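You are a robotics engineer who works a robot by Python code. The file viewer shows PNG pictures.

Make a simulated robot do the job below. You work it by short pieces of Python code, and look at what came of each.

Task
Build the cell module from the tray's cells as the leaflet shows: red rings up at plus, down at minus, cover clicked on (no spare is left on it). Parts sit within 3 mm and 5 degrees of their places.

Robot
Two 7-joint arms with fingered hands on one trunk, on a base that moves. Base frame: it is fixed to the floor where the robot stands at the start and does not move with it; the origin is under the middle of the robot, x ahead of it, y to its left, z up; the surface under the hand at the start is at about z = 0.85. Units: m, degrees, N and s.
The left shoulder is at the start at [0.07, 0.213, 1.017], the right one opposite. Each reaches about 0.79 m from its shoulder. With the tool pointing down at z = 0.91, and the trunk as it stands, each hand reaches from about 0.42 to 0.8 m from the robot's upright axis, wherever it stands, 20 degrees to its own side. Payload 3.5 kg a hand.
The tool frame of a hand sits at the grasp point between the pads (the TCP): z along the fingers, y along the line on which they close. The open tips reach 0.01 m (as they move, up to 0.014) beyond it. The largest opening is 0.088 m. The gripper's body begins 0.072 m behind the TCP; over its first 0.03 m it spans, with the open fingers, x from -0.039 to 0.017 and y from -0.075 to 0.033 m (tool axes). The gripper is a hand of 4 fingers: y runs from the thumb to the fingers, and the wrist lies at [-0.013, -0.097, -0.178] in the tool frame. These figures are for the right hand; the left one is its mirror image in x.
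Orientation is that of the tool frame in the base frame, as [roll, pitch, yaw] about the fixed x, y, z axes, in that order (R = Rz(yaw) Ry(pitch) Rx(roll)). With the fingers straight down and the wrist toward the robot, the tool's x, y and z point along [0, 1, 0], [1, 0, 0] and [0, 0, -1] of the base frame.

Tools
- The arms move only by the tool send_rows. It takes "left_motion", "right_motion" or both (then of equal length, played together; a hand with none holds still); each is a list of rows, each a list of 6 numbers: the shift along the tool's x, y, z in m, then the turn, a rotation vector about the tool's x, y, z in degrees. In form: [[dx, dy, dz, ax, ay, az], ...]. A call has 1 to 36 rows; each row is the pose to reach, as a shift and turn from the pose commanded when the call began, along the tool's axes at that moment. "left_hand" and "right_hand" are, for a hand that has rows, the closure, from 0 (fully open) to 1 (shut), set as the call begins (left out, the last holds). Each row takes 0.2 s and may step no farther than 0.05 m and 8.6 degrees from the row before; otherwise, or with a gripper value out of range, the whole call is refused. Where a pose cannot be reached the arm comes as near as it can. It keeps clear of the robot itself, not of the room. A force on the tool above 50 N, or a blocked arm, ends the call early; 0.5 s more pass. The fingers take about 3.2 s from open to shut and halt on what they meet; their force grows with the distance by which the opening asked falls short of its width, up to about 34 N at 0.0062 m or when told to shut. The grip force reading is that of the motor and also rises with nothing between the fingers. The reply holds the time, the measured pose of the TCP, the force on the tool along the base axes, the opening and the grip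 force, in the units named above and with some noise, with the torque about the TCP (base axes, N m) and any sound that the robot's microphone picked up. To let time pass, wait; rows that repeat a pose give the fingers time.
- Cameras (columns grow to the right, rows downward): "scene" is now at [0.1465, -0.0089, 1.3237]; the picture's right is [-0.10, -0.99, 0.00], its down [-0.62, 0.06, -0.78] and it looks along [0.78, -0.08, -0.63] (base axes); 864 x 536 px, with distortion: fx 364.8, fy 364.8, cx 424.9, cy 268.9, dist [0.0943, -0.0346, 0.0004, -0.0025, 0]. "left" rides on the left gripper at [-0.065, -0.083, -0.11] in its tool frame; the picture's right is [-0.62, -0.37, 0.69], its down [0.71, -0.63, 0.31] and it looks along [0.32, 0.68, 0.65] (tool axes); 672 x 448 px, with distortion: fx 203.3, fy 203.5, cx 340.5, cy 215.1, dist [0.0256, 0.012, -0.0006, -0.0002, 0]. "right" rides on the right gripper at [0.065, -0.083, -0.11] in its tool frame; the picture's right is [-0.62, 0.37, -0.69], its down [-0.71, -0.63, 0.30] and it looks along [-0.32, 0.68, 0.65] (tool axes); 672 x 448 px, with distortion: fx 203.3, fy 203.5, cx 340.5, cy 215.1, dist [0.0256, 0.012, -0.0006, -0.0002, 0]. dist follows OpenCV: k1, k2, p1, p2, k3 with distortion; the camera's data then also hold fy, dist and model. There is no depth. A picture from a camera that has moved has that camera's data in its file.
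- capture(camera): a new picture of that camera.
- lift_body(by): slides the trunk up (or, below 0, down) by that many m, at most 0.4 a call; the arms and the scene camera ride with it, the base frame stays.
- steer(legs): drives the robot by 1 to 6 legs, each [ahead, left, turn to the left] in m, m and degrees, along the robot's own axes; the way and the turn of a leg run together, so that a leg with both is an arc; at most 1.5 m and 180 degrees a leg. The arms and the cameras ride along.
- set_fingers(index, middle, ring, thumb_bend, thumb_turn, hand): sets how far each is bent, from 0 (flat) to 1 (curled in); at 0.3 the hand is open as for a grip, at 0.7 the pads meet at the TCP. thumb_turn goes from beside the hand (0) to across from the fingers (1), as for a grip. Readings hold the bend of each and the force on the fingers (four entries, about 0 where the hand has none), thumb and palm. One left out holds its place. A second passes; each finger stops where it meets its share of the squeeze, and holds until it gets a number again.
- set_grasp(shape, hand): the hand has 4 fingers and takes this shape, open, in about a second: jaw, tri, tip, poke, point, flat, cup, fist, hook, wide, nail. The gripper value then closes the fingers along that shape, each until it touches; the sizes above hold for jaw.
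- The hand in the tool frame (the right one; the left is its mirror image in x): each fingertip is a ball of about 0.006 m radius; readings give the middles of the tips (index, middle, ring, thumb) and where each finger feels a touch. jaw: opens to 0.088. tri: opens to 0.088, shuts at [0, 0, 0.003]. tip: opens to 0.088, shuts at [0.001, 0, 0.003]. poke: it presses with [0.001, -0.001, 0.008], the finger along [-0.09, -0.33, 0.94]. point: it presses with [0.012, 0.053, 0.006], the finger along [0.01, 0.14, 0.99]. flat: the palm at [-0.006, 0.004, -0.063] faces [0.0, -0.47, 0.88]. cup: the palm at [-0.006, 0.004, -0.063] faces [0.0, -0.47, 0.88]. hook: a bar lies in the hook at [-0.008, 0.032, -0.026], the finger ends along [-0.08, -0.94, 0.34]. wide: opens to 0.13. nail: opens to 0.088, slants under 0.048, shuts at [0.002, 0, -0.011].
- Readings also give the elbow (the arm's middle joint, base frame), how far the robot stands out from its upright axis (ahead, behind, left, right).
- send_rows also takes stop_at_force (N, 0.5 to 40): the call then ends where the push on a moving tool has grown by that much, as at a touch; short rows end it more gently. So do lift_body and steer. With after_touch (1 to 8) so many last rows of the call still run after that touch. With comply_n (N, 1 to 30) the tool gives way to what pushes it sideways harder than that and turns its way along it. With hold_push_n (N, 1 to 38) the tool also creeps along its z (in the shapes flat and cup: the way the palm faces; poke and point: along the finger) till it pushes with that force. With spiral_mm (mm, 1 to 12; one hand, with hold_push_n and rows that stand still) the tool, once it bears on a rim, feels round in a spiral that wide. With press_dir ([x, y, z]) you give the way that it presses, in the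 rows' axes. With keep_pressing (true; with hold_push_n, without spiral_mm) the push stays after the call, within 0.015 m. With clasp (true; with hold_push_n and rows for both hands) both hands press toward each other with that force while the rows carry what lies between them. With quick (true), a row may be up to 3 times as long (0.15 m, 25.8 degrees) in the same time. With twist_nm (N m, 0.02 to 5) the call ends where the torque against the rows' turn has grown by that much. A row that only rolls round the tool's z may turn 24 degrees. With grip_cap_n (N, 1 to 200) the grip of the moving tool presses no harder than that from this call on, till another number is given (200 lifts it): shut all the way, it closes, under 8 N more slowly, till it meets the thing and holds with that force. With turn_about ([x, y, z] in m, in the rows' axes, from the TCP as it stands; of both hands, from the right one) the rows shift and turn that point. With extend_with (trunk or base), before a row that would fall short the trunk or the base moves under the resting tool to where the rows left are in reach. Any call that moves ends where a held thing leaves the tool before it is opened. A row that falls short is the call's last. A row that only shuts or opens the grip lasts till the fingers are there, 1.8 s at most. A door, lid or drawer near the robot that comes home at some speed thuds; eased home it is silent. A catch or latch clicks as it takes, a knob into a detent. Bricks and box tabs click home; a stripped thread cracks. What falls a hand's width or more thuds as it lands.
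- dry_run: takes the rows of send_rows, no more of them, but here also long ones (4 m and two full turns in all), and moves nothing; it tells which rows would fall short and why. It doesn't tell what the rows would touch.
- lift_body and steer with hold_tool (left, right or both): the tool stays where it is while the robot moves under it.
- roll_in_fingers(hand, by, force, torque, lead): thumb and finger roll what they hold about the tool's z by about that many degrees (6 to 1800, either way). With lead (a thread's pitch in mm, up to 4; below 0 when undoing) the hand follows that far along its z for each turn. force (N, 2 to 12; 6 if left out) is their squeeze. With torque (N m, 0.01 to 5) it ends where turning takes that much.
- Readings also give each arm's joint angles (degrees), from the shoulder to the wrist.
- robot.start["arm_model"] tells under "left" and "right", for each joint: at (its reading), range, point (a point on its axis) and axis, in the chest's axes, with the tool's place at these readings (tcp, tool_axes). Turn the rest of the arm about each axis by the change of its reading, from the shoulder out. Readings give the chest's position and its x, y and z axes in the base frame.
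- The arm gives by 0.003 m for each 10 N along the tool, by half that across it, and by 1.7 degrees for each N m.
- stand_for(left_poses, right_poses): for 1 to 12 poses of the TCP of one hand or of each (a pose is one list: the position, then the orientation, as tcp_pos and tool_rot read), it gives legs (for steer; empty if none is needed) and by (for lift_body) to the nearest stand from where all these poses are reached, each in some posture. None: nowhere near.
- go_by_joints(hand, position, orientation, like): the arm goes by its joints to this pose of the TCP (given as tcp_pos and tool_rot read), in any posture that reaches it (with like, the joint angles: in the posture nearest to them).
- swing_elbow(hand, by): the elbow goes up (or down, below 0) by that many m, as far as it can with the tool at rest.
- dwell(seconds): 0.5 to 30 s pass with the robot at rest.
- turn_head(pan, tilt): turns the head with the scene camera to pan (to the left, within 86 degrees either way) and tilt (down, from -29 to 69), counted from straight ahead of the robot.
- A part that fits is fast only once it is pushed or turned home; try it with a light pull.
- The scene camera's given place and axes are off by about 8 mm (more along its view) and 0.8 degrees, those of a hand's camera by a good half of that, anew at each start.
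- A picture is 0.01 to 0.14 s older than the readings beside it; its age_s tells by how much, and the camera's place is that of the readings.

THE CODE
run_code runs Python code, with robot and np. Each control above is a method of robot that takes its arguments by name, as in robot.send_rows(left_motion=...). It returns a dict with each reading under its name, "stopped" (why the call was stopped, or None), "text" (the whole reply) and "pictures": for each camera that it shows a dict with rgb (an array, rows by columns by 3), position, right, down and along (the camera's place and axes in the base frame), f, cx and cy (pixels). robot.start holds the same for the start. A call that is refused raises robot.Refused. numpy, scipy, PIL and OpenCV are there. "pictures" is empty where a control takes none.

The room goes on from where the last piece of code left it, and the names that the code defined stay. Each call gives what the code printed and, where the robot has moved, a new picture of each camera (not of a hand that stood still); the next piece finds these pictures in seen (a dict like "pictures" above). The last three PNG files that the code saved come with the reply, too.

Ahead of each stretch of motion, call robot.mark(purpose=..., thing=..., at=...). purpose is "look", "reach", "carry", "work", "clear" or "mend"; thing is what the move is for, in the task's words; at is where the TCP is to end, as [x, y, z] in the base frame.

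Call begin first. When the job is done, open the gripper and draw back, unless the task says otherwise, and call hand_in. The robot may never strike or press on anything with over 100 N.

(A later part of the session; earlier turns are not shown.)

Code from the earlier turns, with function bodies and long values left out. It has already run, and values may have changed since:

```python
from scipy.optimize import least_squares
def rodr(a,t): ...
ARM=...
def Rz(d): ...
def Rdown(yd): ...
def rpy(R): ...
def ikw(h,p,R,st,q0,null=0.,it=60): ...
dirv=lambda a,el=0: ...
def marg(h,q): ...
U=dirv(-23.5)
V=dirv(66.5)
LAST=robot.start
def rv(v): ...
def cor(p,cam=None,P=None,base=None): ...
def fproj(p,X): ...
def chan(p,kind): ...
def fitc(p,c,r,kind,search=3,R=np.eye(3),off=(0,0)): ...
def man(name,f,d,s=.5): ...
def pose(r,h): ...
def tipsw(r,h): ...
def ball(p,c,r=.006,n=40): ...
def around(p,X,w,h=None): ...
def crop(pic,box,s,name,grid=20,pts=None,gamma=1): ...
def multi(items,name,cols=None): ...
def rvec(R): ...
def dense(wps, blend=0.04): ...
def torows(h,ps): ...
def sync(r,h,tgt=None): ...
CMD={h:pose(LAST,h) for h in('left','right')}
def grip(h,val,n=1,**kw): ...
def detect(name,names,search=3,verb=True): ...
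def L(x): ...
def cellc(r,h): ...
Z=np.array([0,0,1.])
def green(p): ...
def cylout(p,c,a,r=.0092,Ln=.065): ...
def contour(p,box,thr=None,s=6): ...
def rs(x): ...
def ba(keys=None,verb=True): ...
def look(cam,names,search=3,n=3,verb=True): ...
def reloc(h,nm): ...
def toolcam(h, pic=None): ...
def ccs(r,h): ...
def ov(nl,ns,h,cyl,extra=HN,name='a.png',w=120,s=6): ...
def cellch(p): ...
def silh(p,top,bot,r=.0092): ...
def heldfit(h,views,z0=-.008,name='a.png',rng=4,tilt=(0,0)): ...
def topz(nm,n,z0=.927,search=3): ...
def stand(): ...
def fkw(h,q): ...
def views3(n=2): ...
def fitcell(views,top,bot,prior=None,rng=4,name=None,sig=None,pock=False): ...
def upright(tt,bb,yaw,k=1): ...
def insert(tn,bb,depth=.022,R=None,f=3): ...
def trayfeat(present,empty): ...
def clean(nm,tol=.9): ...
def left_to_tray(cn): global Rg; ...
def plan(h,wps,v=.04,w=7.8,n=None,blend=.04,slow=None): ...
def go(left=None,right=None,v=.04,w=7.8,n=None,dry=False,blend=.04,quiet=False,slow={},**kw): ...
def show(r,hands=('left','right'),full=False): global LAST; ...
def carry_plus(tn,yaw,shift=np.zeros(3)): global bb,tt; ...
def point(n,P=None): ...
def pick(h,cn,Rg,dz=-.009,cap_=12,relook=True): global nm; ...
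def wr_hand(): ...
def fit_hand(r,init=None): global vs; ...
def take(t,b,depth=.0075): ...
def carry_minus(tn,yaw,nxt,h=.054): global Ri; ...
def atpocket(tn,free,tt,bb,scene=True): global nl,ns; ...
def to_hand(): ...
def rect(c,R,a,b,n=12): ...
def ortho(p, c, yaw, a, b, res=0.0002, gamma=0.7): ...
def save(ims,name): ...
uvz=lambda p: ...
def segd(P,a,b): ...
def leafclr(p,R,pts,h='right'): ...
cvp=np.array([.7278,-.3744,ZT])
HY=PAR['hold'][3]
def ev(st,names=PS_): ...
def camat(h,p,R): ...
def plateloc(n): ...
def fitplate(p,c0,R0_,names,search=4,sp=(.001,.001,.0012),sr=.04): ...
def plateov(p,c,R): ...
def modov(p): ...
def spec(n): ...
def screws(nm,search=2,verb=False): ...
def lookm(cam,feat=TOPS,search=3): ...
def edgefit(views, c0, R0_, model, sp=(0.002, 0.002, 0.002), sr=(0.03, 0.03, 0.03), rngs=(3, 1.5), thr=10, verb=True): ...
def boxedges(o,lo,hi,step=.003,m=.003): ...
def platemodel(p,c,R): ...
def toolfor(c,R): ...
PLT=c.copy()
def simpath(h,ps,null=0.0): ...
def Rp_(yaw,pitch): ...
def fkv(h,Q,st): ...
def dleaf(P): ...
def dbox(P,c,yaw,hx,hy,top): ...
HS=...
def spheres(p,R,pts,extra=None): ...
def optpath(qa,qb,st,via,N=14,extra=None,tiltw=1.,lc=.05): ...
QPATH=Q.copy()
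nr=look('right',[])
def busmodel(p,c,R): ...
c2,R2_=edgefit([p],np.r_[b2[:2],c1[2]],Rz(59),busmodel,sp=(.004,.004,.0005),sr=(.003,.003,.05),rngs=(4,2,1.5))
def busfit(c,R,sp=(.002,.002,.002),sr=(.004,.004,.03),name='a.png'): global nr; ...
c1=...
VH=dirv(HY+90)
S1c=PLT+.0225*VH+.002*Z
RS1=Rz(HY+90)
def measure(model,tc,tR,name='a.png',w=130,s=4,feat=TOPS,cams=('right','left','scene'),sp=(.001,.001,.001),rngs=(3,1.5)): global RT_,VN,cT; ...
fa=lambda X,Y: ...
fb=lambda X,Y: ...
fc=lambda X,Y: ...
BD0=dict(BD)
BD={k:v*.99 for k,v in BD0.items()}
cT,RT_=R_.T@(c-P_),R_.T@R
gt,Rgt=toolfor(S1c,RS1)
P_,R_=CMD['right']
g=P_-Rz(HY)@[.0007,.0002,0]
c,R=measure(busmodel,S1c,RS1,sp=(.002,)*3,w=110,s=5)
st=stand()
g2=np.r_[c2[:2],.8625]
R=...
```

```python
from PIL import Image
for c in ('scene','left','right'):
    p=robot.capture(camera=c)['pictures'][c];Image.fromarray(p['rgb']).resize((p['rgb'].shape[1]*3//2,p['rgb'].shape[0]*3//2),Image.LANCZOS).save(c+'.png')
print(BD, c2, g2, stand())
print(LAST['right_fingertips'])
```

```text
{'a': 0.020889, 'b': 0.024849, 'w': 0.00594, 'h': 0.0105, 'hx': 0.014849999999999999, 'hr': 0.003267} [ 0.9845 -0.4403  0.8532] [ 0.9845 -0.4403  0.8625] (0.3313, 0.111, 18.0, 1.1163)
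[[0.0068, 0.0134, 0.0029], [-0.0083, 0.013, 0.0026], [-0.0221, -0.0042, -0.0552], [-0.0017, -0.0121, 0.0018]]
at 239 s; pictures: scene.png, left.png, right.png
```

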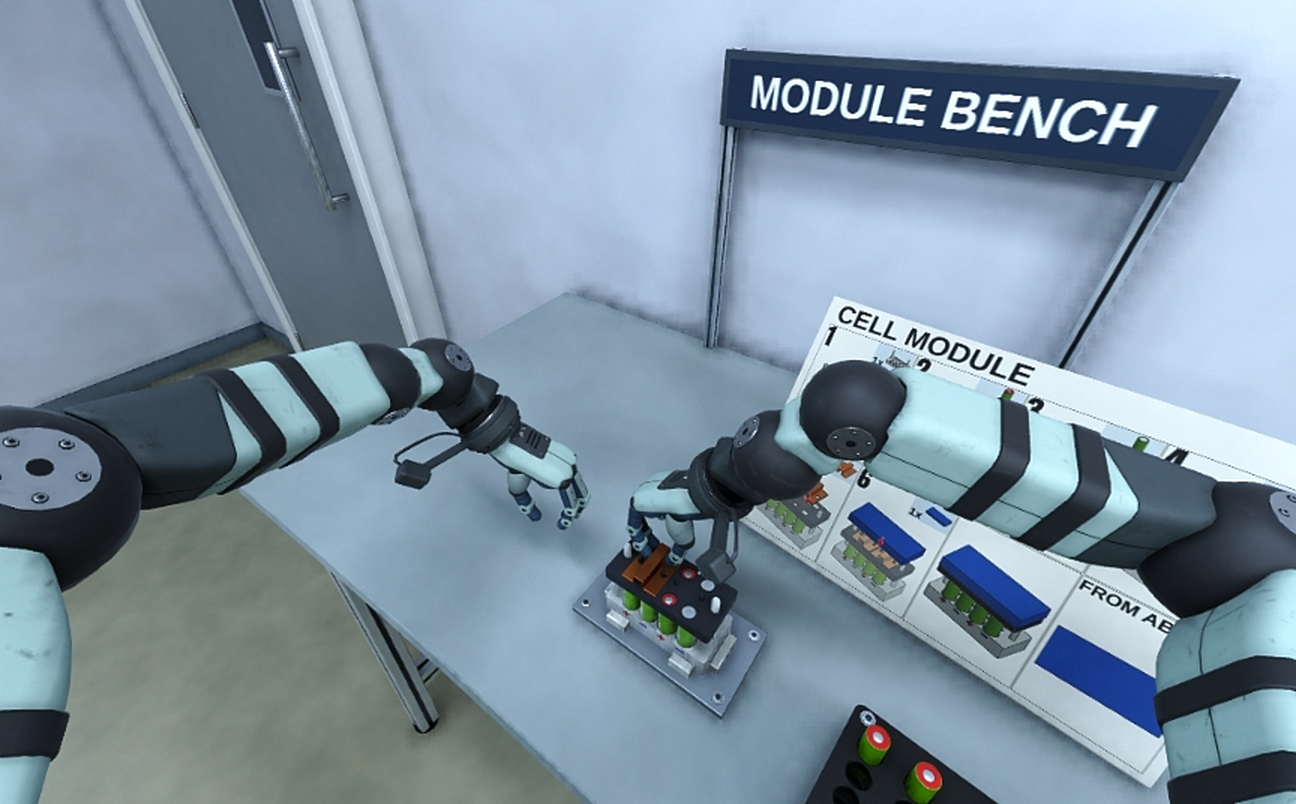

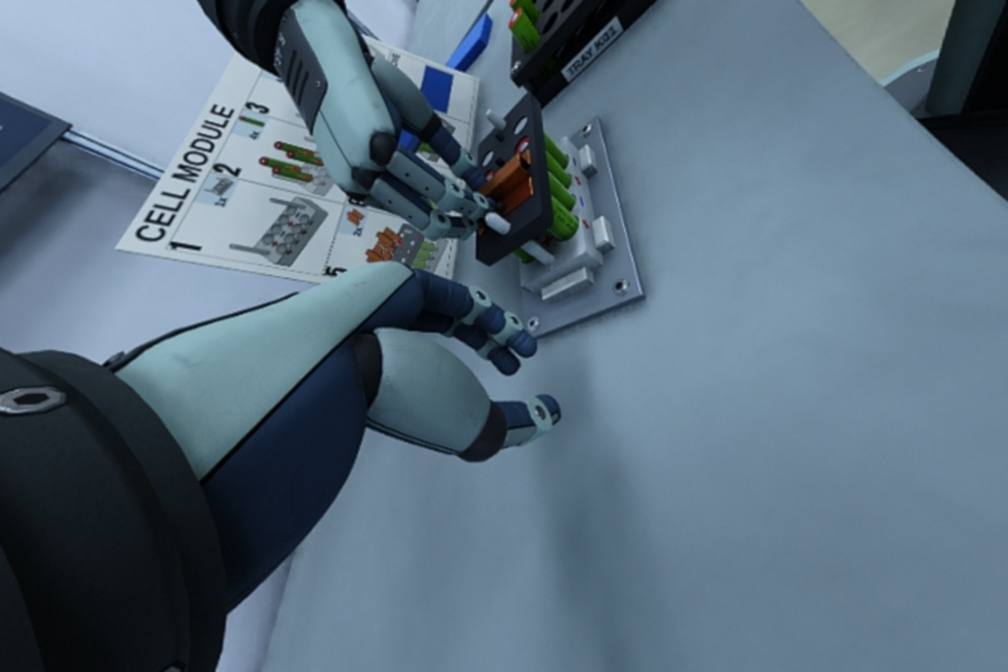

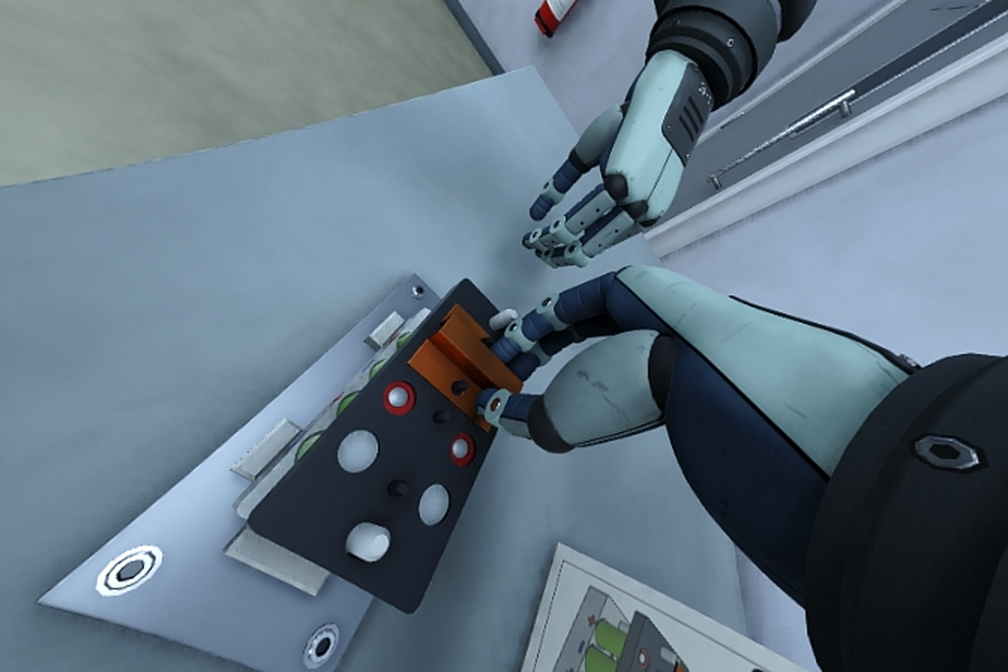

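```python
st=stand();P0,R0c=CMD['right'];q0=np.array(LAST['right_joint angles'],float)
RB2=rodr(dirv(-29.5),np.radians(4))@Rdown(-29.5)
pup=P0+.045*Z
qa=ikw('right',pup,R0c,st,q0)[0]
hv2=g2+.03*Z
qb,e,pts=ikw('right',hv2,RB2,st,np.array([81,74,99,39,52,9,-81.]),1.);print(qb.round(),e,marg('right',qb))
qm=ikw('right',.76*U+.08*V+1.0*Z,Rdown(20),st,QPATH[8],1.)[0]
Q,p,R=optpath(qa,qb,st,[qm],tiltw=2.)
for i in range(len(Q)):print(uvz(p[i]),rpy(R[i]) ,Q[i].round())
W2=[(pup,R0c,.015)]+[(p[i],R[i],.03) for i in range(1,len(Q)-1)]+[(hv2,RB2)]
go(right=W2,dry=True,v=.048,w=8.3,slow={'right':(.012,.008)})
o=simpath('right',plan('right',W2,.048,8.3,None,.04,(.012,.008)))
print(uvz(c2),uvz(cvp))
```

```text
[120.  73.  39.  46.  43.  -9. -60.] 2.0151301563784695e-12 40.713652753258785
  cost 94.1
  margins [47. 18. 33. 18. 14. 86. 80.] leaf [133. 122. 116.  94.  78.  64.  49.  48.  57.  81.  81.  49.  49.  29.] other [  7.  25.  74. 103. 123. 135. 136. 128. 109.  87.  64.  43.  21. -11.]
[0.67  0.511 0.985] [-179.1857   -2.2945  155.8911] [ 99.  38. 101. 105.  70.  -0. -67.]
[0.706 0.435 1.   ] [177.0147  -4.6019 150.3864] [101.  56. 102. 116.  67.  -4. -65.]
[0.736 0.358 1.013] [173.8454  -6.6382 144.3088] [101.  74. 105. 123.  66. -10. -67.]
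[0.758 0.28  1.024] [171.0045  -8.3763 137.5388] [101.  91. 109. 126.  66. -16. -70.]
[0.772 0.202 1.032] [168.3083  -9.8956 130.1263] [100. 106. 112. 126.  66. -22. -75.]
[0.782 0.127 1.038] [165.9014 -11.3286 122.2395] [ 99. 119. 114. 123.  66. -27. -80.]
[0.794 0.059 1.039] [164.0861 -12.7669 114.1234] [ 98. 127. 114. 116.  66. -29. -85.]
[0.818 0.005 1.031] [163.3217 -14.2057 106.0456] [ 97. 129. 112. 107.  66. -28. -90.]
[ 0.862 -0.023  1.012] [164.1605 -15.3846  98.2472] [100. 125. 107.  97.  66. -22. -91.]
[ 0.914 -0.034  0.99 ] [166.2716 -15.9972  90.5832] [105. 117. 101.  87.  66. -14. -92.]
[ 0.967 -0.037  0.967] [169.3203 -15.6128  82.9015] [111. 108.  92.  75.  64.  -7. -91.]
[ 1.015 -0.033  0.946] [173.0262 -13.7188  75.2096] [118.  98.  80.  63.  61.  -2. -89.]
[ 1.053 -0.023  0.924] [176.9163  -9.7234  67.6078] [123.  87.  62.  53.  54.  -2. -80.]
[ 1.078 -0.011  0.892] [-180.    -4.    60.5] [120.  73.  39.  46.  43.  -9. -60.]
26 rows: every row is in reach
  leaf [118. 120. 123. 128. 130. 122. 117. 128. 117. 103.  90.  78.  67.  57.  43.  27.  34.  58.  80.  88.  55.  43.  57.  62.  51.  46.] maxerr 0.0 marg 14.0 q [ 89.  75.  95.  38.  55.   6. -82.] elbow [ 0.713 -0.021  1.118]
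[ 1.078 -0.011  0.853] [ 0.817 -0.053  0.851]
at 239 s; pictures: scene
```

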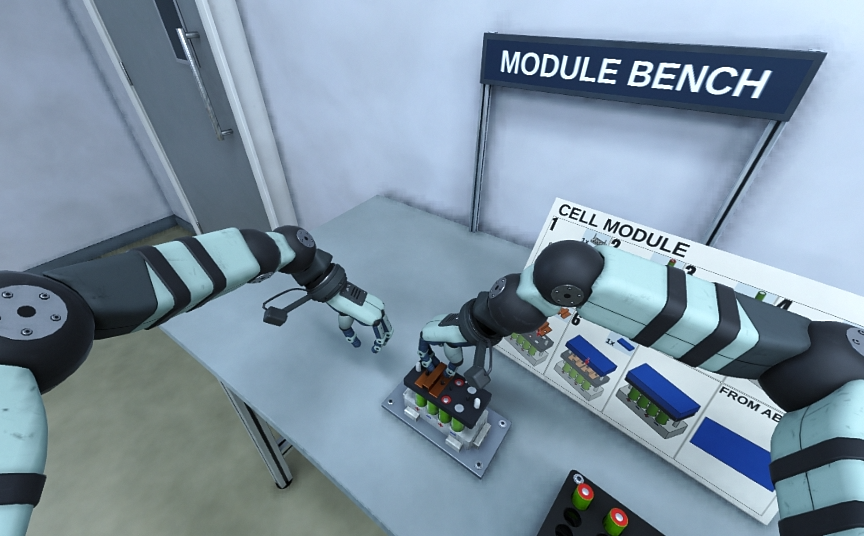

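```python
RB2=rodr(dirv(-29.5),np.radians(7))@Rdown(-29.5)
hv2=g2+.028*Z-.004*V
qb,e,pts=ikw('right',hv2,RB2,st,np.array([89,75,95,38,55,6,-82.]),0.);print(qb.round(),e,marg('right',qb))
Q,p,R=optpath(qa,qb,st,[qm],tiltw=2.,lc=.07,N=18)
for i in range(len(Q)):print(uvz(p[i]),rpy(R[i]).round() ,Q[i].round())
W2=[(pup,R0c,.015)]+[(p[i],R[i],.025) for i in range(1,len(Q)-1)]+[(hv2,RB2)]
go(right=W2,dry=True,v=.048,w=8.3,slow={'right':(.012,.008)})
for nl in(0,.3):o=simpath('right',plan('right',W2,.048,8.3,None,.04,(.012,.008)),nl)
print(HS)
```

```text
[ 88.  76.  96.  36.  54.   2. -82.] 1.5270986758436966e-06 29.502065710337014
  cost 74.3
  margins [69. 18. 23. 19. 14. 81. 82.] leaf [133. 123. 130. 116. 102.  92.  84.  78.  71.  68.  69.  72.  88. 105.  93.  70.  66.  58.] other [  7.  24.  47.  90. 115. 133. 148. 153. 153. 153. 153. 151. 130. 105.  79.  52.  22. -13.]
[0.67  0.511 0.985] [-179.   -2.  156.] [ 99.  38. 101. 105.  70.  -0. -67.]
[0.699 0.459 1.002] [177.  -4. 152.] [101.  51. 101. 113.  67.  -4. -66.]
[0.723 0.406 1.015] [174.  -6. 148.] [100.  64. 105. 119.  66.  -7. -67.]
[0.743 0.352 1.027] [172.  -7. 144.] [ 99.  76. 109. 122.  66. -11. -68.]
[0.759 0.296 1.039] [169.  -8. 139.] [ 98.  88. 113. 124.  66. -16. -70.]
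[0.77  0.24  1.049] [167.  -9. 134.] [ 97.  99. 117. 125.  66. -21. -72.]
[0.778 0.183 1.06 ] [166. -10. 128.] [ 96. 109. 120. 124.  66. -26. -75.]
[0.783 0.127 1.069] [164. -11. 123.] [ 94. 118. 123. 121.  66. -30. -78.]
[0.789 0.074 1.076] [163. -12. 117.] [ 91. 125. 124. 116.  66. -33. -81.]
[0.799 0.026 1.078] [163. -13. 110.] [ 89. 129. 124. 110.  66. -34. -85.]
[ 0.823 -0.012  1.07 ] [163. -14. 104.] [ 88. 129. 122. 103.  66. -32. -87.]
[ 0.859 -0.037  1.054] [165. -14.  98.] [ 87. 125. 119.  95.  66. -27. -89.]
[ 0.9   -0.053  1.033] [167. -15.  91.] [ 87. 119. 116.  86.  65. -22. -90.]
[ 0.942 -0.062  1.008] [169. -15.  85.] [ 87. 112. 113.  76.  64. -16. -90.]
[ 0.984 -0.065  0.982] [171. -14.  79.] [ 88. 104. 110.  66.  62. -11. -90.]
[ 1.022 -0.061  0.955] [174. -13.  73.] [ 89.  96. 106.  55.  60.  -6. -90.]
[ 1.055 -0.046  0.925] [177. -11.  67.] [ 89.  86. 101.  44.  57.  -2. -88.]
[ 1.078 -0.015  0.89 ] [180.  -7.  60.] [ 88.  76.  96.  36.  54.   2. -82.]
27 rows: every row is in reach
  leaf [118. 120. 123. 128. 130. 123. 117. 130. 120. 107.  96.  87.  79.  72.  64.  53.  52.  62.  86. 105.  96.  71.  63.  69.  74.  63.  59.] maxerr 0.0 marg 6.0 q [ 84.  75. 103.  35.  56.   5. -84.] elbow [ 0.713 -0.022  1.113]
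  leaf [141. 158. 169. 175. 178. 167. 151. 135. 120. 107.  96.  87.  79.  72.  64.  53.  52.  62.  86. 105.  96.  71.  63.  69.  69.  55.  48.] maxerr 0.0 marg 8.0 q [103.  76.  70.  40.  50.  -5. -72.] elbow [ 0.711 -0.025  1.129]
[[ 0.065 -0.088 -0.117  0.027]
 [ 0.     0.    -0.08   0.045]
 [-0.005 -0.04  -0.11   0.045]
 [ 0.     0.035 -0.04   0.03 ]
 [ 0.     0.025 -0.01   0.02 ]
 [ 0.    -0.025 -0.02   0.025]
 [ 0.     0.     0.     0.028]]
at 239 s; pictures: scene
```

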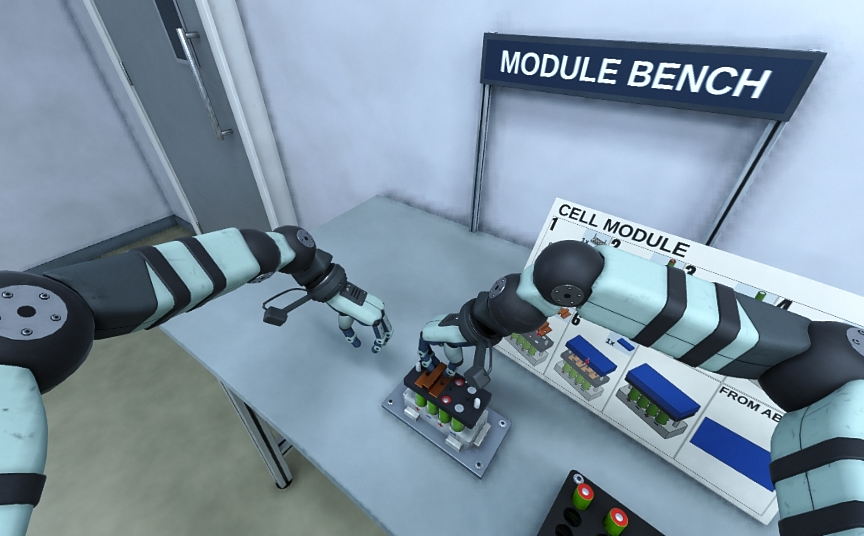

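```python
robot.mark(purpose='clear',thing='busbar',at=L(P0+.025*Z))
r=go(right=[(P0+.025*Z,R0c)],v=.012)
if r['stopped'] is None:
    robot.mark(purpose='reach',thing='busbar',at=L(hv2))
    r=go(right=W2,v=.048,w=8.3,right_hand=.23)
    print(r['right_fingertips'],r['right_elbow'] if 'right_elbow' in r else '')
    c2n,R2n=busfit(c2,R2_,sp=(.004,.004,.0006))
    print(c2n,rpy(R2n))
```

```text
err right [ 0.2  0.2 -1.4] [ 0.02 -0.   -0.09]
t 240.1 stopped None
  right [0.8185, 0.2011, 0.964] [-179.2, -2.3, 155.8] F [0.6, 1.2, 0.8] op 0.0169 gf 0.0 ff [0.1, 0.0, 0.0, 0.1, 0.0, 0.0] q [97.0, 38.9, 100.0, 106.8, 67.5, 2.1, -67.4]
  err right [-1.4  0.5 -0.3] [0.1  0.17 0.12]
t 245.9 stopped None
  right [0.9815, -0.4435, 0.8902] [-179.8, -7.0, 60.6] F [0.5, 0.0, 1.0] op 0.066 gf 0.1 ff [0.1, 0.1, 0.0, 0.1, 0.1, 0.0] q [80.3, 75.9, 109.7, 35.8, 56.4, 6.5, -85.8]
[[0.008, 0.0385, 0.0031], [-0.0081, 0.04, 0.0044], [-0.0207, -0.0061, -0.0466], [-0.0001, -0.0408, 0.0019]] [0.6414, -0.3047, 1.1156]
  edges [101] shift [-0.7  1.4 -0.3] rot [ 0.03  0.07 -0.33] sd [0.2 0.3 0.4] [0.22 0.22 0.33]
  in tool [ 0.5 -0.1 37.7] axes [[0.992, 0.009, 0.122], [0.009, -1.0, -0.001], [0.122, 0.002, -0.993]]
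[ 0.9838 -0.4389  0.8529] [ 0.1298  0.012  60.124 ]
at 246 s; pictures: scene, right, a.png
```

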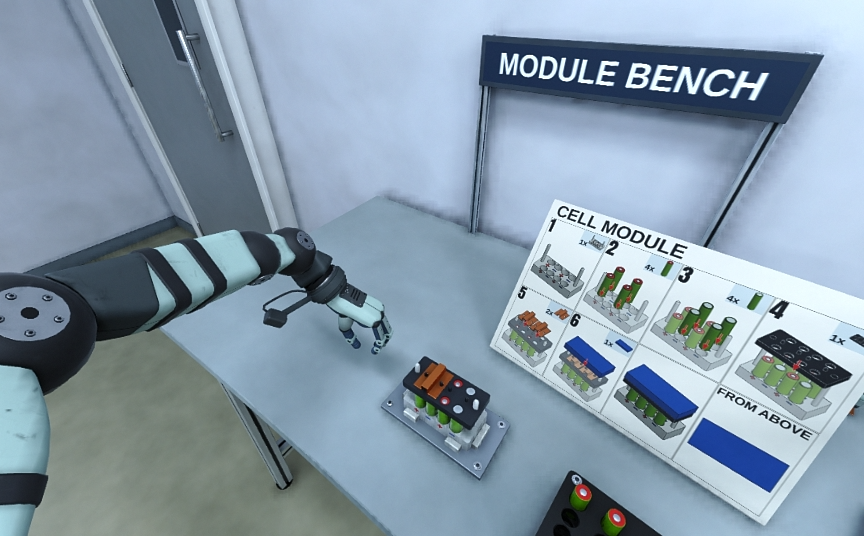

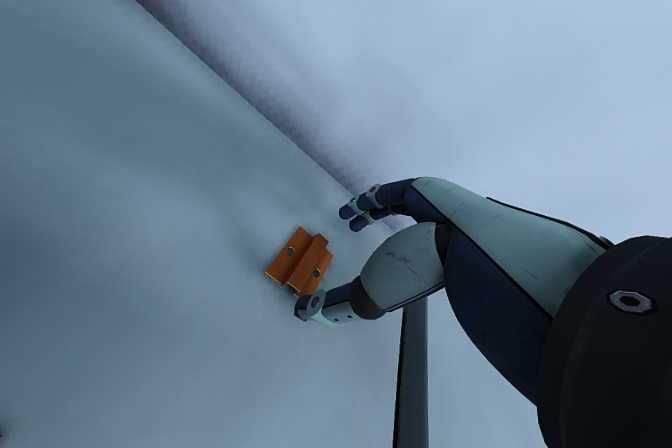

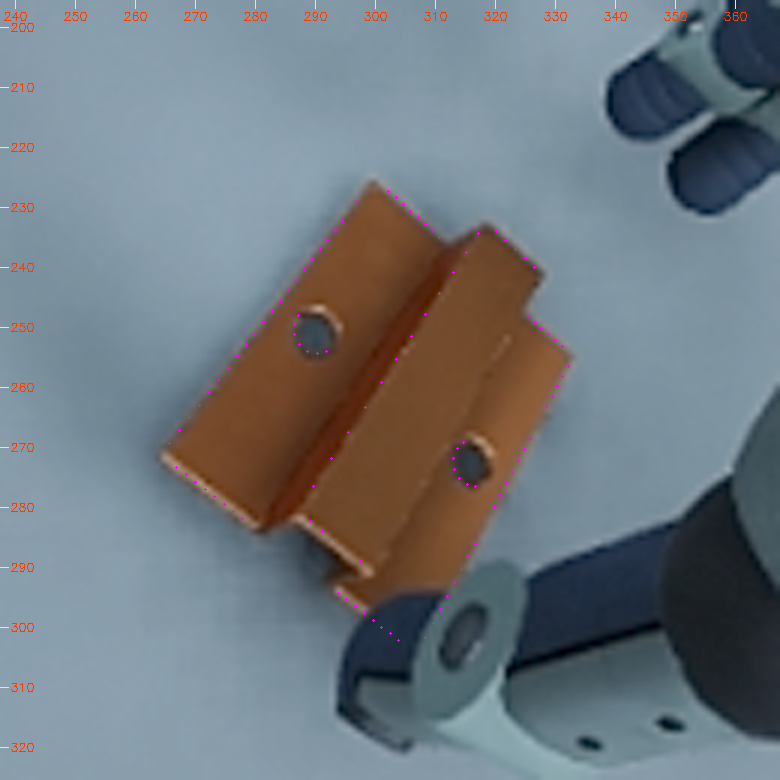

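```python
S2c=PLT-.0225*VH+.002*Z;st=stand();print(st)
for t in(0,3,7):
    Rg=rodr(dirv(-29.9),np.radians(t))@Rdown(-29.9);pg=c2n+.0062*Z-Rg@np.array([0,-.0005,.0037])
    print(t,pg);simpath('right',plan('right',[(pg,Rg)],.01))
    Rp=Rz(HY+29.9)@Rg
    for dz in(.01,.04):
        q,e,_=ikw('right',S2c+dz*Z,Rp,st,QPATH[0],1.);print('   place',q.round(),round(e,4),marg('right',q).round())
print(ARM['right']['rng'])
```

```text
(0.3317, 0.1098, 18.0, 1.1203)
0 [ 0.9842 -0.4392  0.8628]
  leaf [59. 53. 45. 39. 37.] maxerr 0.0 marg 28.0 q [ 76.  75. 107.  40.  53.  12. -83.] elbow [ 0.714 -0.02   1.103]
   place [138.  -6.  49. 115.  65. -10.  56.] 0.0 17.0
   place [143.  -4.  50. 114.  66. -15.  53.] 0.0 18.0
3 [ 0.9841 -0.4393  0.8628]
  leaf [60. 55. 50. 46. 45.] maxerr 0.0 marg 29.0 q [ 75.  75. 108.  40.  52.   9. -82.] elbow [ 0.713 -0.023  1.102]
   place [138.  -4.  49. 117.  65.  -7.  59.] 0.0 19.0
   place [143.  -2.  51. 117.  65. -11.  56.] 0.0 19.0
7 [ 0.984  -0.4396  0.8628]
  leaf [61. 59. 57. 56. 55.] maxerr 0.0 marg 29.0 q [ 73.  76. 109.  38.  51.   4. -81.] elbow [ 0.711 -0.026  1.102]
   place [138.  -2.  50. 120.  65.  -3.  63.] 0.0 19.0
   place [143.   0.  51. 120.  65.  -7.  60.] 0.0 19.0
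[[ -66.  170.]
 [ -23.  147.]
 [-147.  147.]
 [   2.  144.]
 [ -84.   84.]
 [-115.  115.]
 [-172.  172.]]
at 246 s; pictures: none, as the robot has not moved
```

```python
Rg=rodr(dirv(-29.9),np.radians(3))@Rdown(-29.9);pg=c2n+.0062*Z-Rg@np.array([0,-.0005,.0037])
robot.mark(purpose='reach',thing='busbar',at=L(pg))
r=go(right=[(pg,Rg)],v=.006,right_hand=.30,stop_at_force=3.5)
print(r['right_fingertips'])
c2n,R2n=busfit(c2n,R2n,sp=(.003,.003,.0006))
```

```text
err right [ 0.5  0.3 -0.7] [ 0.31 -0.06  0.11]
t 247.8 stopped None
  right [0.9846, -0.439, 0.8621] [-179.9, -3.3, 60.2] F [0.2, 1.1, -0.8] op 0.0613 gf 0.0 ff [0.0, 0.0, 0.0, 0.1, 0.0, 0.1] q [75.1, 76.0, 107.7, 40.8, 52.1, 8.5, -81.2]
[[0.0082, 0.0369, 0.0036], [-0.0083, 0.0371, 0.004], [-0.0207, -0.0061, -0.0466], [0.001, -0.037, 0.0029]]
  edges [95] shift [-1.2 -0.6  0.6] rot [-0.09 -0.01  0.18] sd [0.2 0.3 0.4] [0.21 0.21 0.31]
  in tool [-1.9 -1.4  8.5] axes [[0.998, -0.002, 0.059], [-0.002, -1.0, -0.0], [0.059, 0.0, -0.998]]
at 248 s; pictures: scene, right, a.png
```

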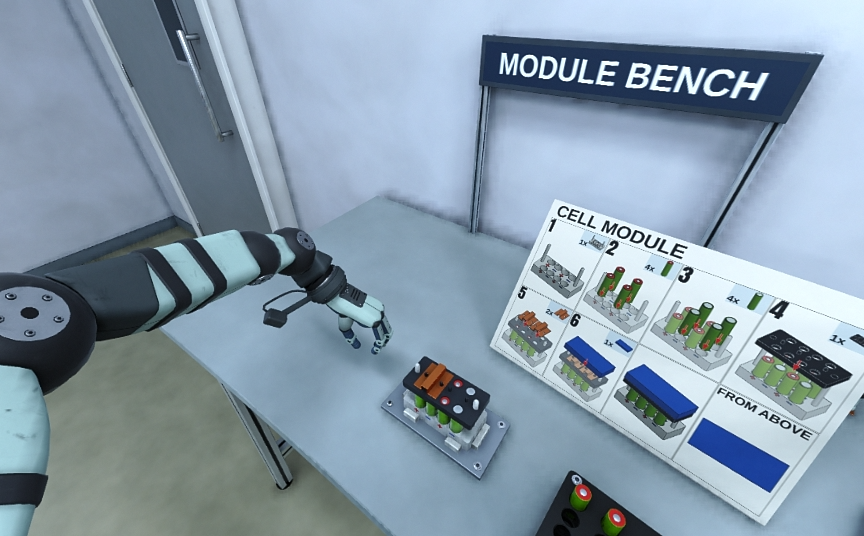

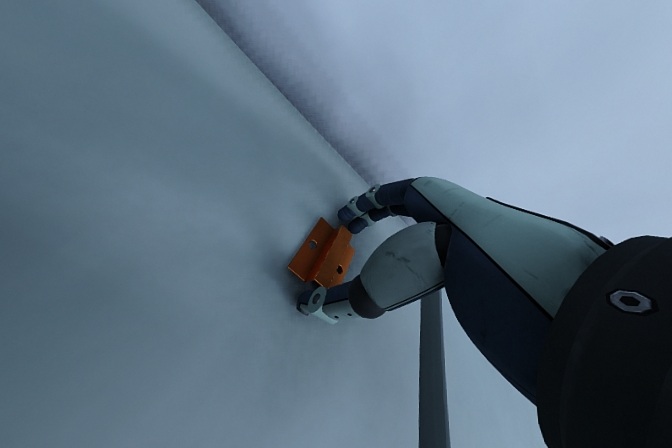

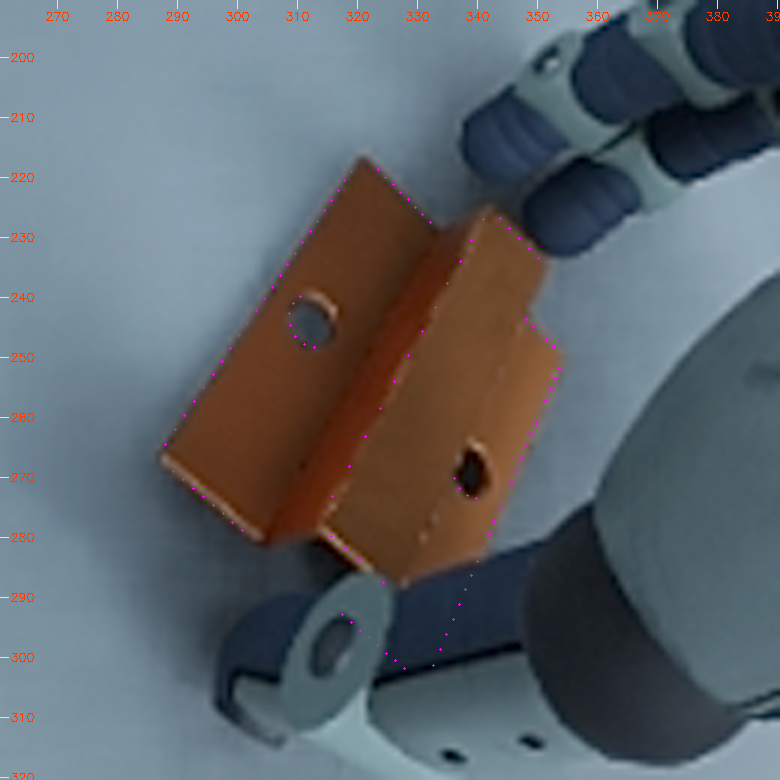

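```python
P_,R_=CMD['right']
r=go(right=[(P_+R_@np.array([-.0012,-.0008,-.0003]),R_)],n=4,right_hand=.55,grip_cap_n=12)
print(r['right_fingertips'])
c2n,R2n=busfit(c2n,R2n,sp=(.003,.003,.0006),sr=(.02,.02,.03))
print(r['text'])
```

```text
err right [-1.2  0.1 -1.1] [ 0.15 -0.03 -0.05]
t 249.7 stopped None
  right [0.9819, -0.4397, 0.8616] [-179.9, -3.3, 60.1] F [-1.3, 0.5, 0.7] op 0.0362 gf 1.8 ff [2.5, 1.1, 0.0, 0.0, 12.5, 0.0] q [75.0, 76.4, 107.8, 41.2, 52.1, 8.5, -81.1]
   right_touch [[0.0079, 0.0226, 0.0009], [-0.0109, 0.0209, 0.0092], None, [0.0003, -0.0261, -0.0072]]
[[0.0089, 0.0253, 0.0041], [-0.0071, 0.0224, 0.0025], [-0.0207, -0.0055, -0.0533], [0.0, -0.0245, 0.002]]
  edges [34] shift [-0.   1.   0.1] rot [-0.37  0.36  2.32] sd [0.3 0.4 0.5] [0.81 0.87 0.65]
  in tool [0.9 0.  8.1] axes [[0.997, -0.044, 0.068], [-0.044, -0.999, 0.002], [0.068, -0.005, -0.998]]
time: 249.7
left_tcp_pos: [0.8481, 0.3332, 0.9308]
left_tool_rot: [180.0, 0.0, 4.9]
left_wrist_force: [-1.3, 0.2, 0.1]
left_torque: [0.01, -0.04, -0.02]
left_opening: 0.0223
left_finger_force: 0.0
left_shape: tri
left_bend: [0.61, 0.6, 0.95, 0.6, 1.0]
left_finger forces: [0.0, 0.1, 0.0, 0.0, 0.1, 0.0]
left_fingertips: [[-0.0071, 0.0162, 0.0024], [0.007, 0.0166, 0.0031], [0.0209, -0.0053, -0.0474], [-0.0005, -0.0172, 0.0018]]
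left_joint angles: [114.5, 11.8, 36.4, 64.0, 1.3, -60.3, -96.3]
left_elbow: [0.5764, 0.4616, 1.2218]
right_tcp_pos: [0.9819, -0.4397, 0.8616]
right_tool_rot: [-179.9, -3.3, 60.1]
right_wrist_force: [-1.3, 0.5, 0.7]
right_torque: [0.01, 0.0, 0.0]
right_opening: 0.0362
right_finger_force: 1.8
right_shape: tri
right_bend: [0.52, 0.55, 1.0, 0.53, 1.0]
right_finger forces: [2.5, 1.1, 0.0, 0.0, 12.5, 0.0]
right_fingertips: [[0.0089, 0.0253, 0.0041], [-0.0071, 0.0224, 0.0025], [-0.0207, -0.0055, -0.0533], [0.0, -0.0245, 0.002]]
right_touch: [[0.0079, 0.0226, 0.0009], [-0.0109, 0.0209, 0.0092], -, [0.0003, -0.0261, -0.0072]]
right_joint angles: [75.0, 76.4, 107.8, 41.2, 52.1, 8.5, -81.1]
right_elbow: [0.6408, -0.3074, 1.1062]
right joints allow a turn about the tool's z of: [60.0, -20.0]
trunk travel left (down, up): [-0.681, 0.159]
robot x, y, heading: [0.3275, 0.1096, 18.0]
stands out: [0.642, 0.265, 0.328, 0.777]
chest position: [0.3318, 0.1098, 1.1203]
chest axes: [[0.9503, 0.3113, -0.0033], [-0.3113, 0.9503, 0.002], [0.0038, -0.0009, 1.0]]
head pan, tilt: [-5.8, 38.7]
at 250 s; pictures: scene, right, a.png
```

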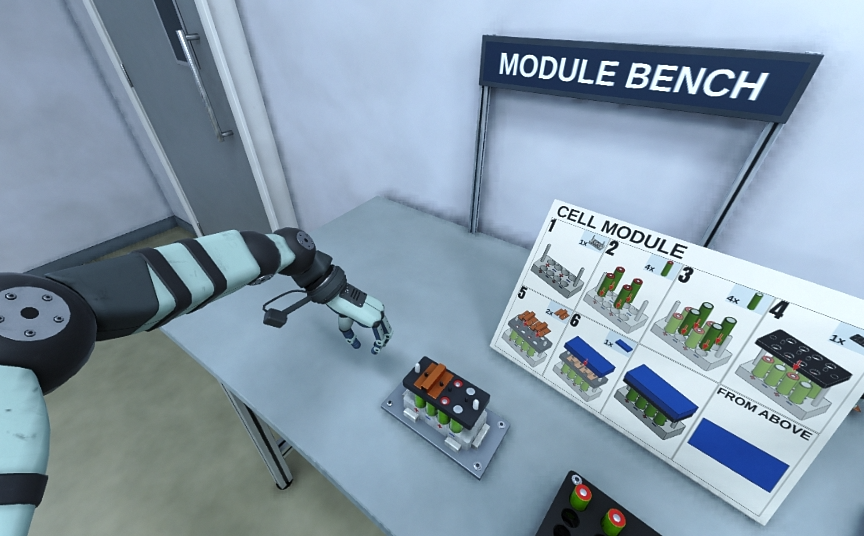

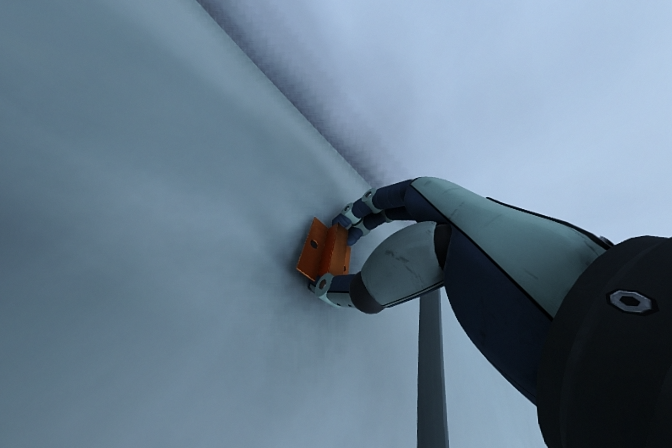

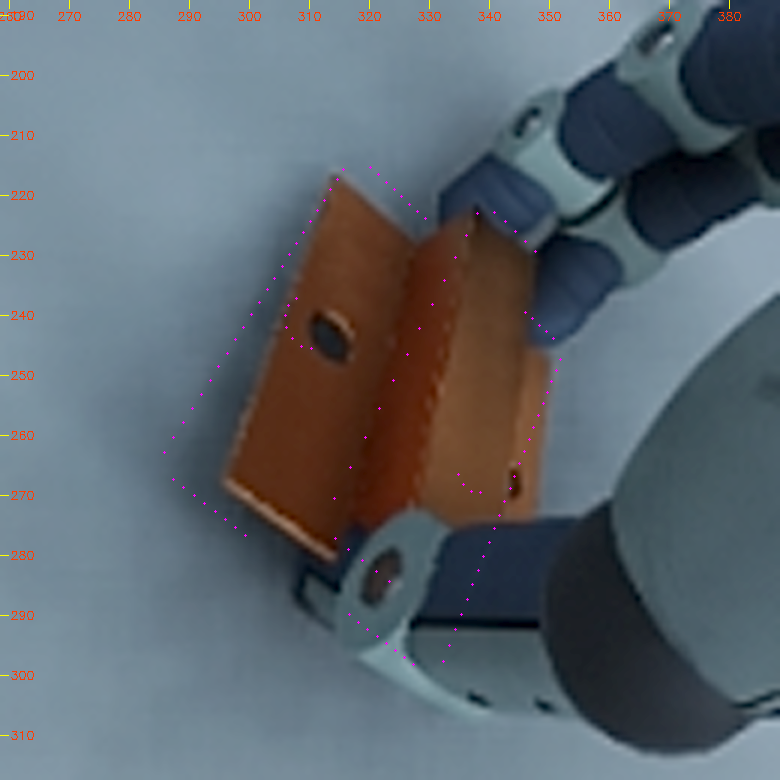

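```python
p=cor(nr);P_,R_=pose(LAST,'right');a,b,w,h=BD['a'],BD['b'],BD['w'],BD['h']
X=np.array([[a,-b,0],[a,b,0],[.015,0,0],[w,-b,h],[-w,-b,h],[w,-b,0],[w,b,0]]);u=np.array([[314.5,216.5],[296.2,267],[313.6,243.2],[338,222],[348,229.5],[327.5,228],[314.7,279]])
def f(x):return np.r_[(fproj(p,c2n+x[:3]+X@(rv(x[3:])@R2n).T)-u).ravel(),x[:3]/.005]
s=least_squares(f,np.zeros(6),x_scale=[.001]*3+[.01]*3);print(s.fun.round(1),s.x[:3]*1e3,np.degrees(s.x[3:]))
cb,Rb=busfit(c2n+s.x[:3],rv(s.x[3:])@R2n,sp=(.002,)*3,sr=(.05,)*3)
print(rpy(Rb),[(cb+Rb@np.array([i*a,j*b,-.002]))[2].round(4) for i in(1,-1) for j in(1,-1)])
for t in LAST['right_fingertips']+[t for t in LAST['right_touch'] if t]:print((Rb.T@(P_+R_@np.array(t)-cb)*1e3).round(1))
r=robot.capture(camera='right');print({k:v for k,v in r.items() if k.startswith('right')})
```

```text
[ 0.4  0.2  0.1 -0.  -0.4 -0.1 -0.8 -0.5 -0.5  0.6  1.  -0.3  0.1  0.2 -0.2 -0.3  0.6] [-0.9741 -1.5906  2.9951] [ 5.3992 12.0279  4.2312]
  edges [81] shift [-0.7  0.4  1.4] rot [ 2.56  1.94 -0.72] sd [0.3 0.6 0.8] [0.51 0.43 0.43]
  in tool [-0.7 -0.9  3.6] axes [[0.993, -0.091, 0.073], [-0.108, -0.955, 0.277], [0.044, -0.283, -0.958]]
[16.1968 -0.7679 66.3107] [np.float64(0.8633), np.float64(0.8494), np.float64(0.8627), np.float64(0.8489)]
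[  6.7 -26.    7.4]
[ -9.  -21.3   7. ]
[-21.9  22.3  51.7]
[ 3.1 22.9 -5. ]
[  5.8 -22.4   9.7]
[-12.3 -21.4  -0.1]
[ 3.2 27.   3.4]
{}
at 250 s; pictures: a.png
```

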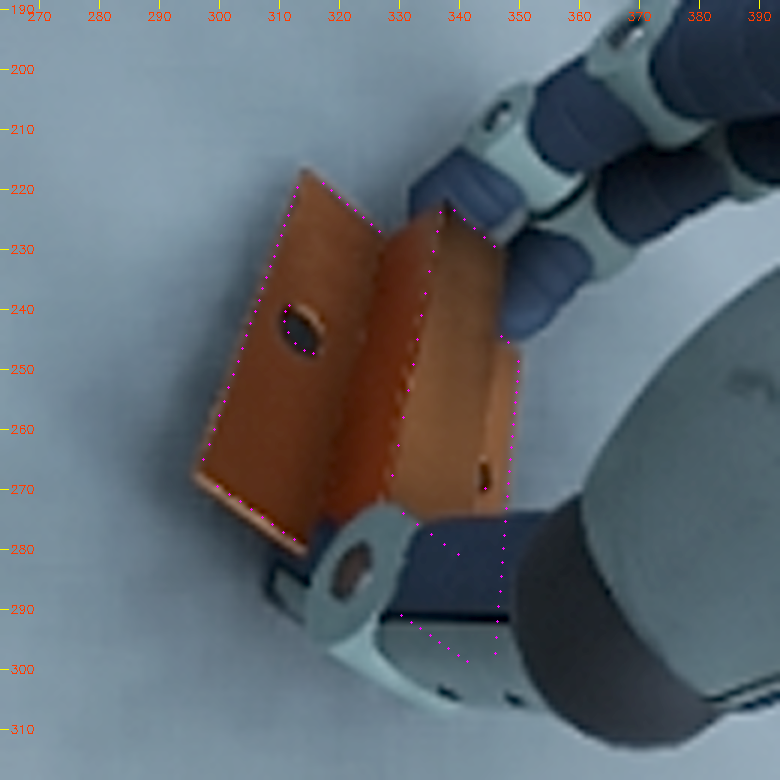

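```python
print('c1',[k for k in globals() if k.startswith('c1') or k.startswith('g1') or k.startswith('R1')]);print(uvz(c1),cT*1e3,RT_.round(3))
st=stand();q0=np.array(LAST['right_joint angles'],float)
for du,dv,dy in[(-.07,0,0),(-.09,0,0),(-.11,0,0),(-.07,-.03,-15),(-.09,-.02,-10),(-.08,-.03,-20),(-.09,-.03,-20),(-.07,-.04,-30),(-.1,-.02,-15)]:
    Pn=P_+du*U+dv*V;Rn=Rz(dy)@R_;print(du,dv,dy)
    simpath('right',plan('right',[(Pn,Rn)],.02))
    ya=66.3+dy;pgx=Pn+.014*dirv(ya-90);q,e,pts=ikw('right',pgx,Rdown(ya),st,QPATH[-1],0.);print('     across',q.round(),round(e,4),marg('right',q).round())
print(QPATH[-1].round())
```

```text
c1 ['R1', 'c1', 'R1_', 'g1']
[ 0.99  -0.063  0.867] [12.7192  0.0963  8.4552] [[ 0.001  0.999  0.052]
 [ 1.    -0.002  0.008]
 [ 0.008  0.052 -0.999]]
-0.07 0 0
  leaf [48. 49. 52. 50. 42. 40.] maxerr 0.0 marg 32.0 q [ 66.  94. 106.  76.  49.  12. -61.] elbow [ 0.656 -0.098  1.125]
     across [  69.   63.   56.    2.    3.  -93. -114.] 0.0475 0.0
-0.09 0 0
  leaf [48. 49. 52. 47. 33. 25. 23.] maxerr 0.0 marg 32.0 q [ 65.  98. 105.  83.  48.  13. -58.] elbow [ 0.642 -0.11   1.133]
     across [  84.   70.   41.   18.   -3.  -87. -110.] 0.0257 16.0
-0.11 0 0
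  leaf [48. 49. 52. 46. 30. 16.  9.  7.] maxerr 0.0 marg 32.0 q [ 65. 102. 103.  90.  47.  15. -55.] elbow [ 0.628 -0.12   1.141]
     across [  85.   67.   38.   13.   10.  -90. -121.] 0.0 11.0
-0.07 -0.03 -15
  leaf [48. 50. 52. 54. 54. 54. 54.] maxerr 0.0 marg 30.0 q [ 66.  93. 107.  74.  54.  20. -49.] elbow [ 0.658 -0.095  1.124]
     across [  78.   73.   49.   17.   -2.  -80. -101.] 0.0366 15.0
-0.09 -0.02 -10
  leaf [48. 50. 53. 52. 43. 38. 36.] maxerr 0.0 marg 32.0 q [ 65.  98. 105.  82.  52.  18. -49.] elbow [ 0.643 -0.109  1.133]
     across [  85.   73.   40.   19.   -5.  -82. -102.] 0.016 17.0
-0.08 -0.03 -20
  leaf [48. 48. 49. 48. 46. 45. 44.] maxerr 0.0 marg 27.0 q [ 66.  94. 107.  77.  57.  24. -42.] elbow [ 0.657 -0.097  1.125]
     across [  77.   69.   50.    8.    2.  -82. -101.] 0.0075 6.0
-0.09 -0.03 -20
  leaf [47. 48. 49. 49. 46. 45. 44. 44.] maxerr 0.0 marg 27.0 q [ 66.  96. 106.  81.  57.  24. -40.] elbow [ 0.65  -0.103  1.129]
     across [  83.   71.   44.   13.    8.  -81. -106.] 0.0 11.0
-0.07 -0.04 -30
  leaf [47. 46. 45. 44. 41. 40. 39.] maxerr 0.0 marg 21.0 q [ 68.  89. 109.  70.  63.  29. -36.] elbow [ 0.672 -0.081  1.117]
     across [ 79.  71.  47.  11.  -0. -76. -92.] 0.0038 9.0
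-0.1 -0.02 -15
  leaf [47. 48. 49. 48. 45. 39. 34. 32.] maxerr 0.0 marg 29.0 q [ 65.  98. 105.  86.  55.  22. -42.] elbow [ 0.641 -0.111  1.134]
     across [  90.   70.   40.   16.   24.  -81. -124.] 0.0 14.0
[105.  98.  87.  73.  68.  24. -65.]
at 250 s; pictures: none, as the robot has not moved
```

```python
for du,dv,dy in[(-.11,-.05,-30),(-.11,-.06,-35),(-.12,-.06,-30),(-.12,-.07,-38)]:
    Pn=P_+du*U+dv*V;Rn=Rz(dy)@R_;print(du,dv,dy)
    ps=plan('right',[(Pn,Rn)],.02);simpath('right',ps);go(right=[(Pn,Rn)],v=.02,dry=True)
    ya=66.3+dy;pgx=Pn+.014*dirv(ya-90);Wt=[(Pn,Rn,.001),(Pn+.025*Z,Rn,.01),(pgx+.025*Z,Rdown(ya),.01),(pgx,Rdown(ya))];simpath('right',plan('right',Wt,.03));go(right=Wt,dry=True)
```

```text
-0.11 -0.05 -30
  leaf [48. 48. 50. 50. 48. 47. 47. 48. 48.] maxerr 0.0 marg 21.0 q [ 66.  98. 106.  84.  63.  28. -28.] elbow [ 0.643 -0.109  1.133]
9 rows: every row is in reach
  leaf [ 48.  49.  50.  47.  48.  35.  31.  30.  34.  42.  52.  64.  77.  91. 105. 119. 133. 147. 153. 156. 156.] maxerr 0.0038 marg 0.0 q [-27. 102. 147.  47. -15. -58. -83.] elbow [ 0.678 -0.071  1.152]
20 rows: every row is in reach
-0.11 -0.06 -35
  leaf [48. 49. 50. 51. 49. 49. 49. 49. 50.] maxerr 0.0 marg 18.0 q [ 66.  97. 107.  82.  66.  30. -24.] elbow [ 0.647 -0.105  1.13 ]
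9 rows: every row is in reach
  leaf [ 48.  49.  51.  49.  49.  50.  41.  38.  39.  44.  53.  64.  76.  90. 104. 119. 133. 148. 157. 158. 158.] maxerr 0.0 marg 0.0 q [-18. 101. 147.  47.   2. -57. -93.] elbow [ 0.673 -0.078  1.151]
21 rows: every row is in reach
-0.12 -0.06 -30
  leaf [48. 50. 52. 55. 54. 54. 52. 48. 47. 46.] maxerr 0.0 marg 22.0 q [ 66. 100. 105.  87.  62.  27. -28.] elbow [ 0.633 -0.116  1.138]
10 rows: every row is in reach
  leaf [ 49.  52.  54.  54.  49.  38.  33.  34.  39.  47.  58.  71.  85.  99. 113. 128. 142. 150. 155. 158. 159.] maxerr 0.0 marg 0.0 q [ -16.  101.  147.   47.    7.  -60. -101.] elbow [ 0.672 -0.079  1.151]
20 rows: every row is in reach
-0.12 -0.07 -38
  leaf [48. 49. 51. 53. 52. 52. 53. 54. 55. 56.] maxerr 0.0 marg 16.0 q [ 66.  98. 106.  83.  68.  30. -21.] elbow [ 0.642 -0.109  1.133]
10 rows: every row is in reach
  leaf [ 48.  50.  53.  52.  53.  56.  46.  42.  41.  45.  51.  60.  72.  84.  98. 111. 126. 140. 154. 162. 162. 162.] maxerr 0.0 marg 0.0 q [   2.   97.  147.   45.   37.  -52. -120.] elbow [ 0.666 -0.087  1.141]
21 rows: every row is in reach
at 250 s; pictures: scene
```

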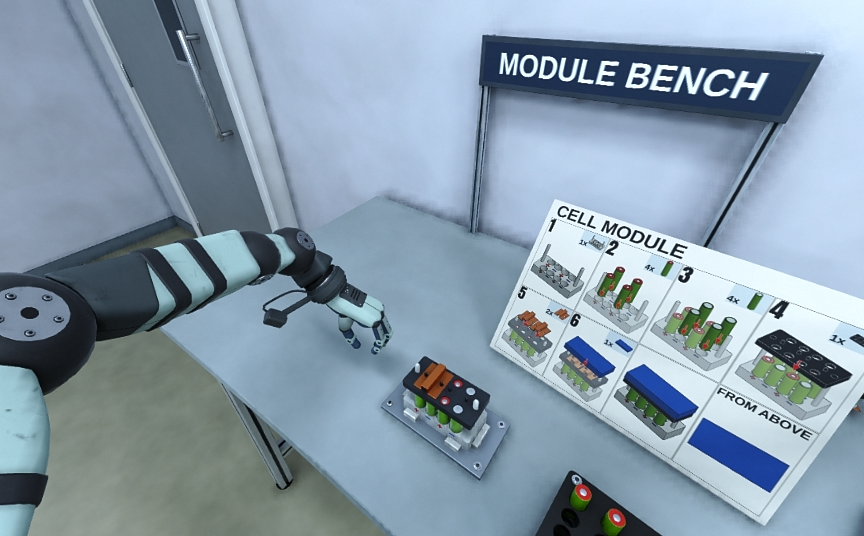

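```python
P_,R_=CMD['right'];Pn=P_-.115*U-.065*V+.0012*Z;Rn=Rz(-36)@R_
robot.mark(purpose='mend',thing='busbar',at=L(Pn))
r=go(right=[(P_+.1*(Pn-P_)+.003*Z,Rz(-3.6)@R_,.01),(P_+.9*(Pn-P_)+.002*Z,Rz(-32.4)@R_,.01),(Pn,Rn)],v=.014)
print(r['right_fingertips'])
Pm,Rm=pose(LAST,'right');cb,Rb=busfit(Pm+Rm@R_.T@(cb-P_),Rm@R_.T@Rb,sp=(.002,)*3,sr=(.05,)*3);print(cb,rpy(Rb))
```

```text
err right [-1.  -0.1  0.3] [-0.38  0.18 -0.04]
t 253.2 stopped None
  right [0.8501, -0.4536, 0.8636] [179.8, -2.9, 24.1] F [-0.5, 0.1, -0.5] op 0.0376 gf 0.3 ff [1.2, 0.0, 0.0, 0.0, 11.2, 0.1] q [71.3, 97.5, 103.0, 82.6, 67.7, 30.6, -23.8]
   right_touch [[0.0085, 0.02, 0.0018], None, None, [0.0001, -0.0272, -0.006]]
[[0.0089, 0.0253, 0.0041], [-0.0071, 0.0224, 0.0025], [-0.0208, -0.0063, -0.0484], [0.0002, -0.0248, 0.0022]]
  edges [81] shift [0.7 0.8 0.6] rot [ 1.64  0.6  -0.64] sd [0.2 0.6 0.7] [0.44 0.45 0.42]
  in tool [ 0.1 -1.9  3.5] axes [[0.995, -0.08, 0.066], [-0.096, -0.947, 0.307], [0.038, -0.311, -0.95]]
[ 0.8496 -0.4518  0.8601] [17.6784 -0.7114 29.6127]
at 253 s; pictures: scene, right, a.png
```

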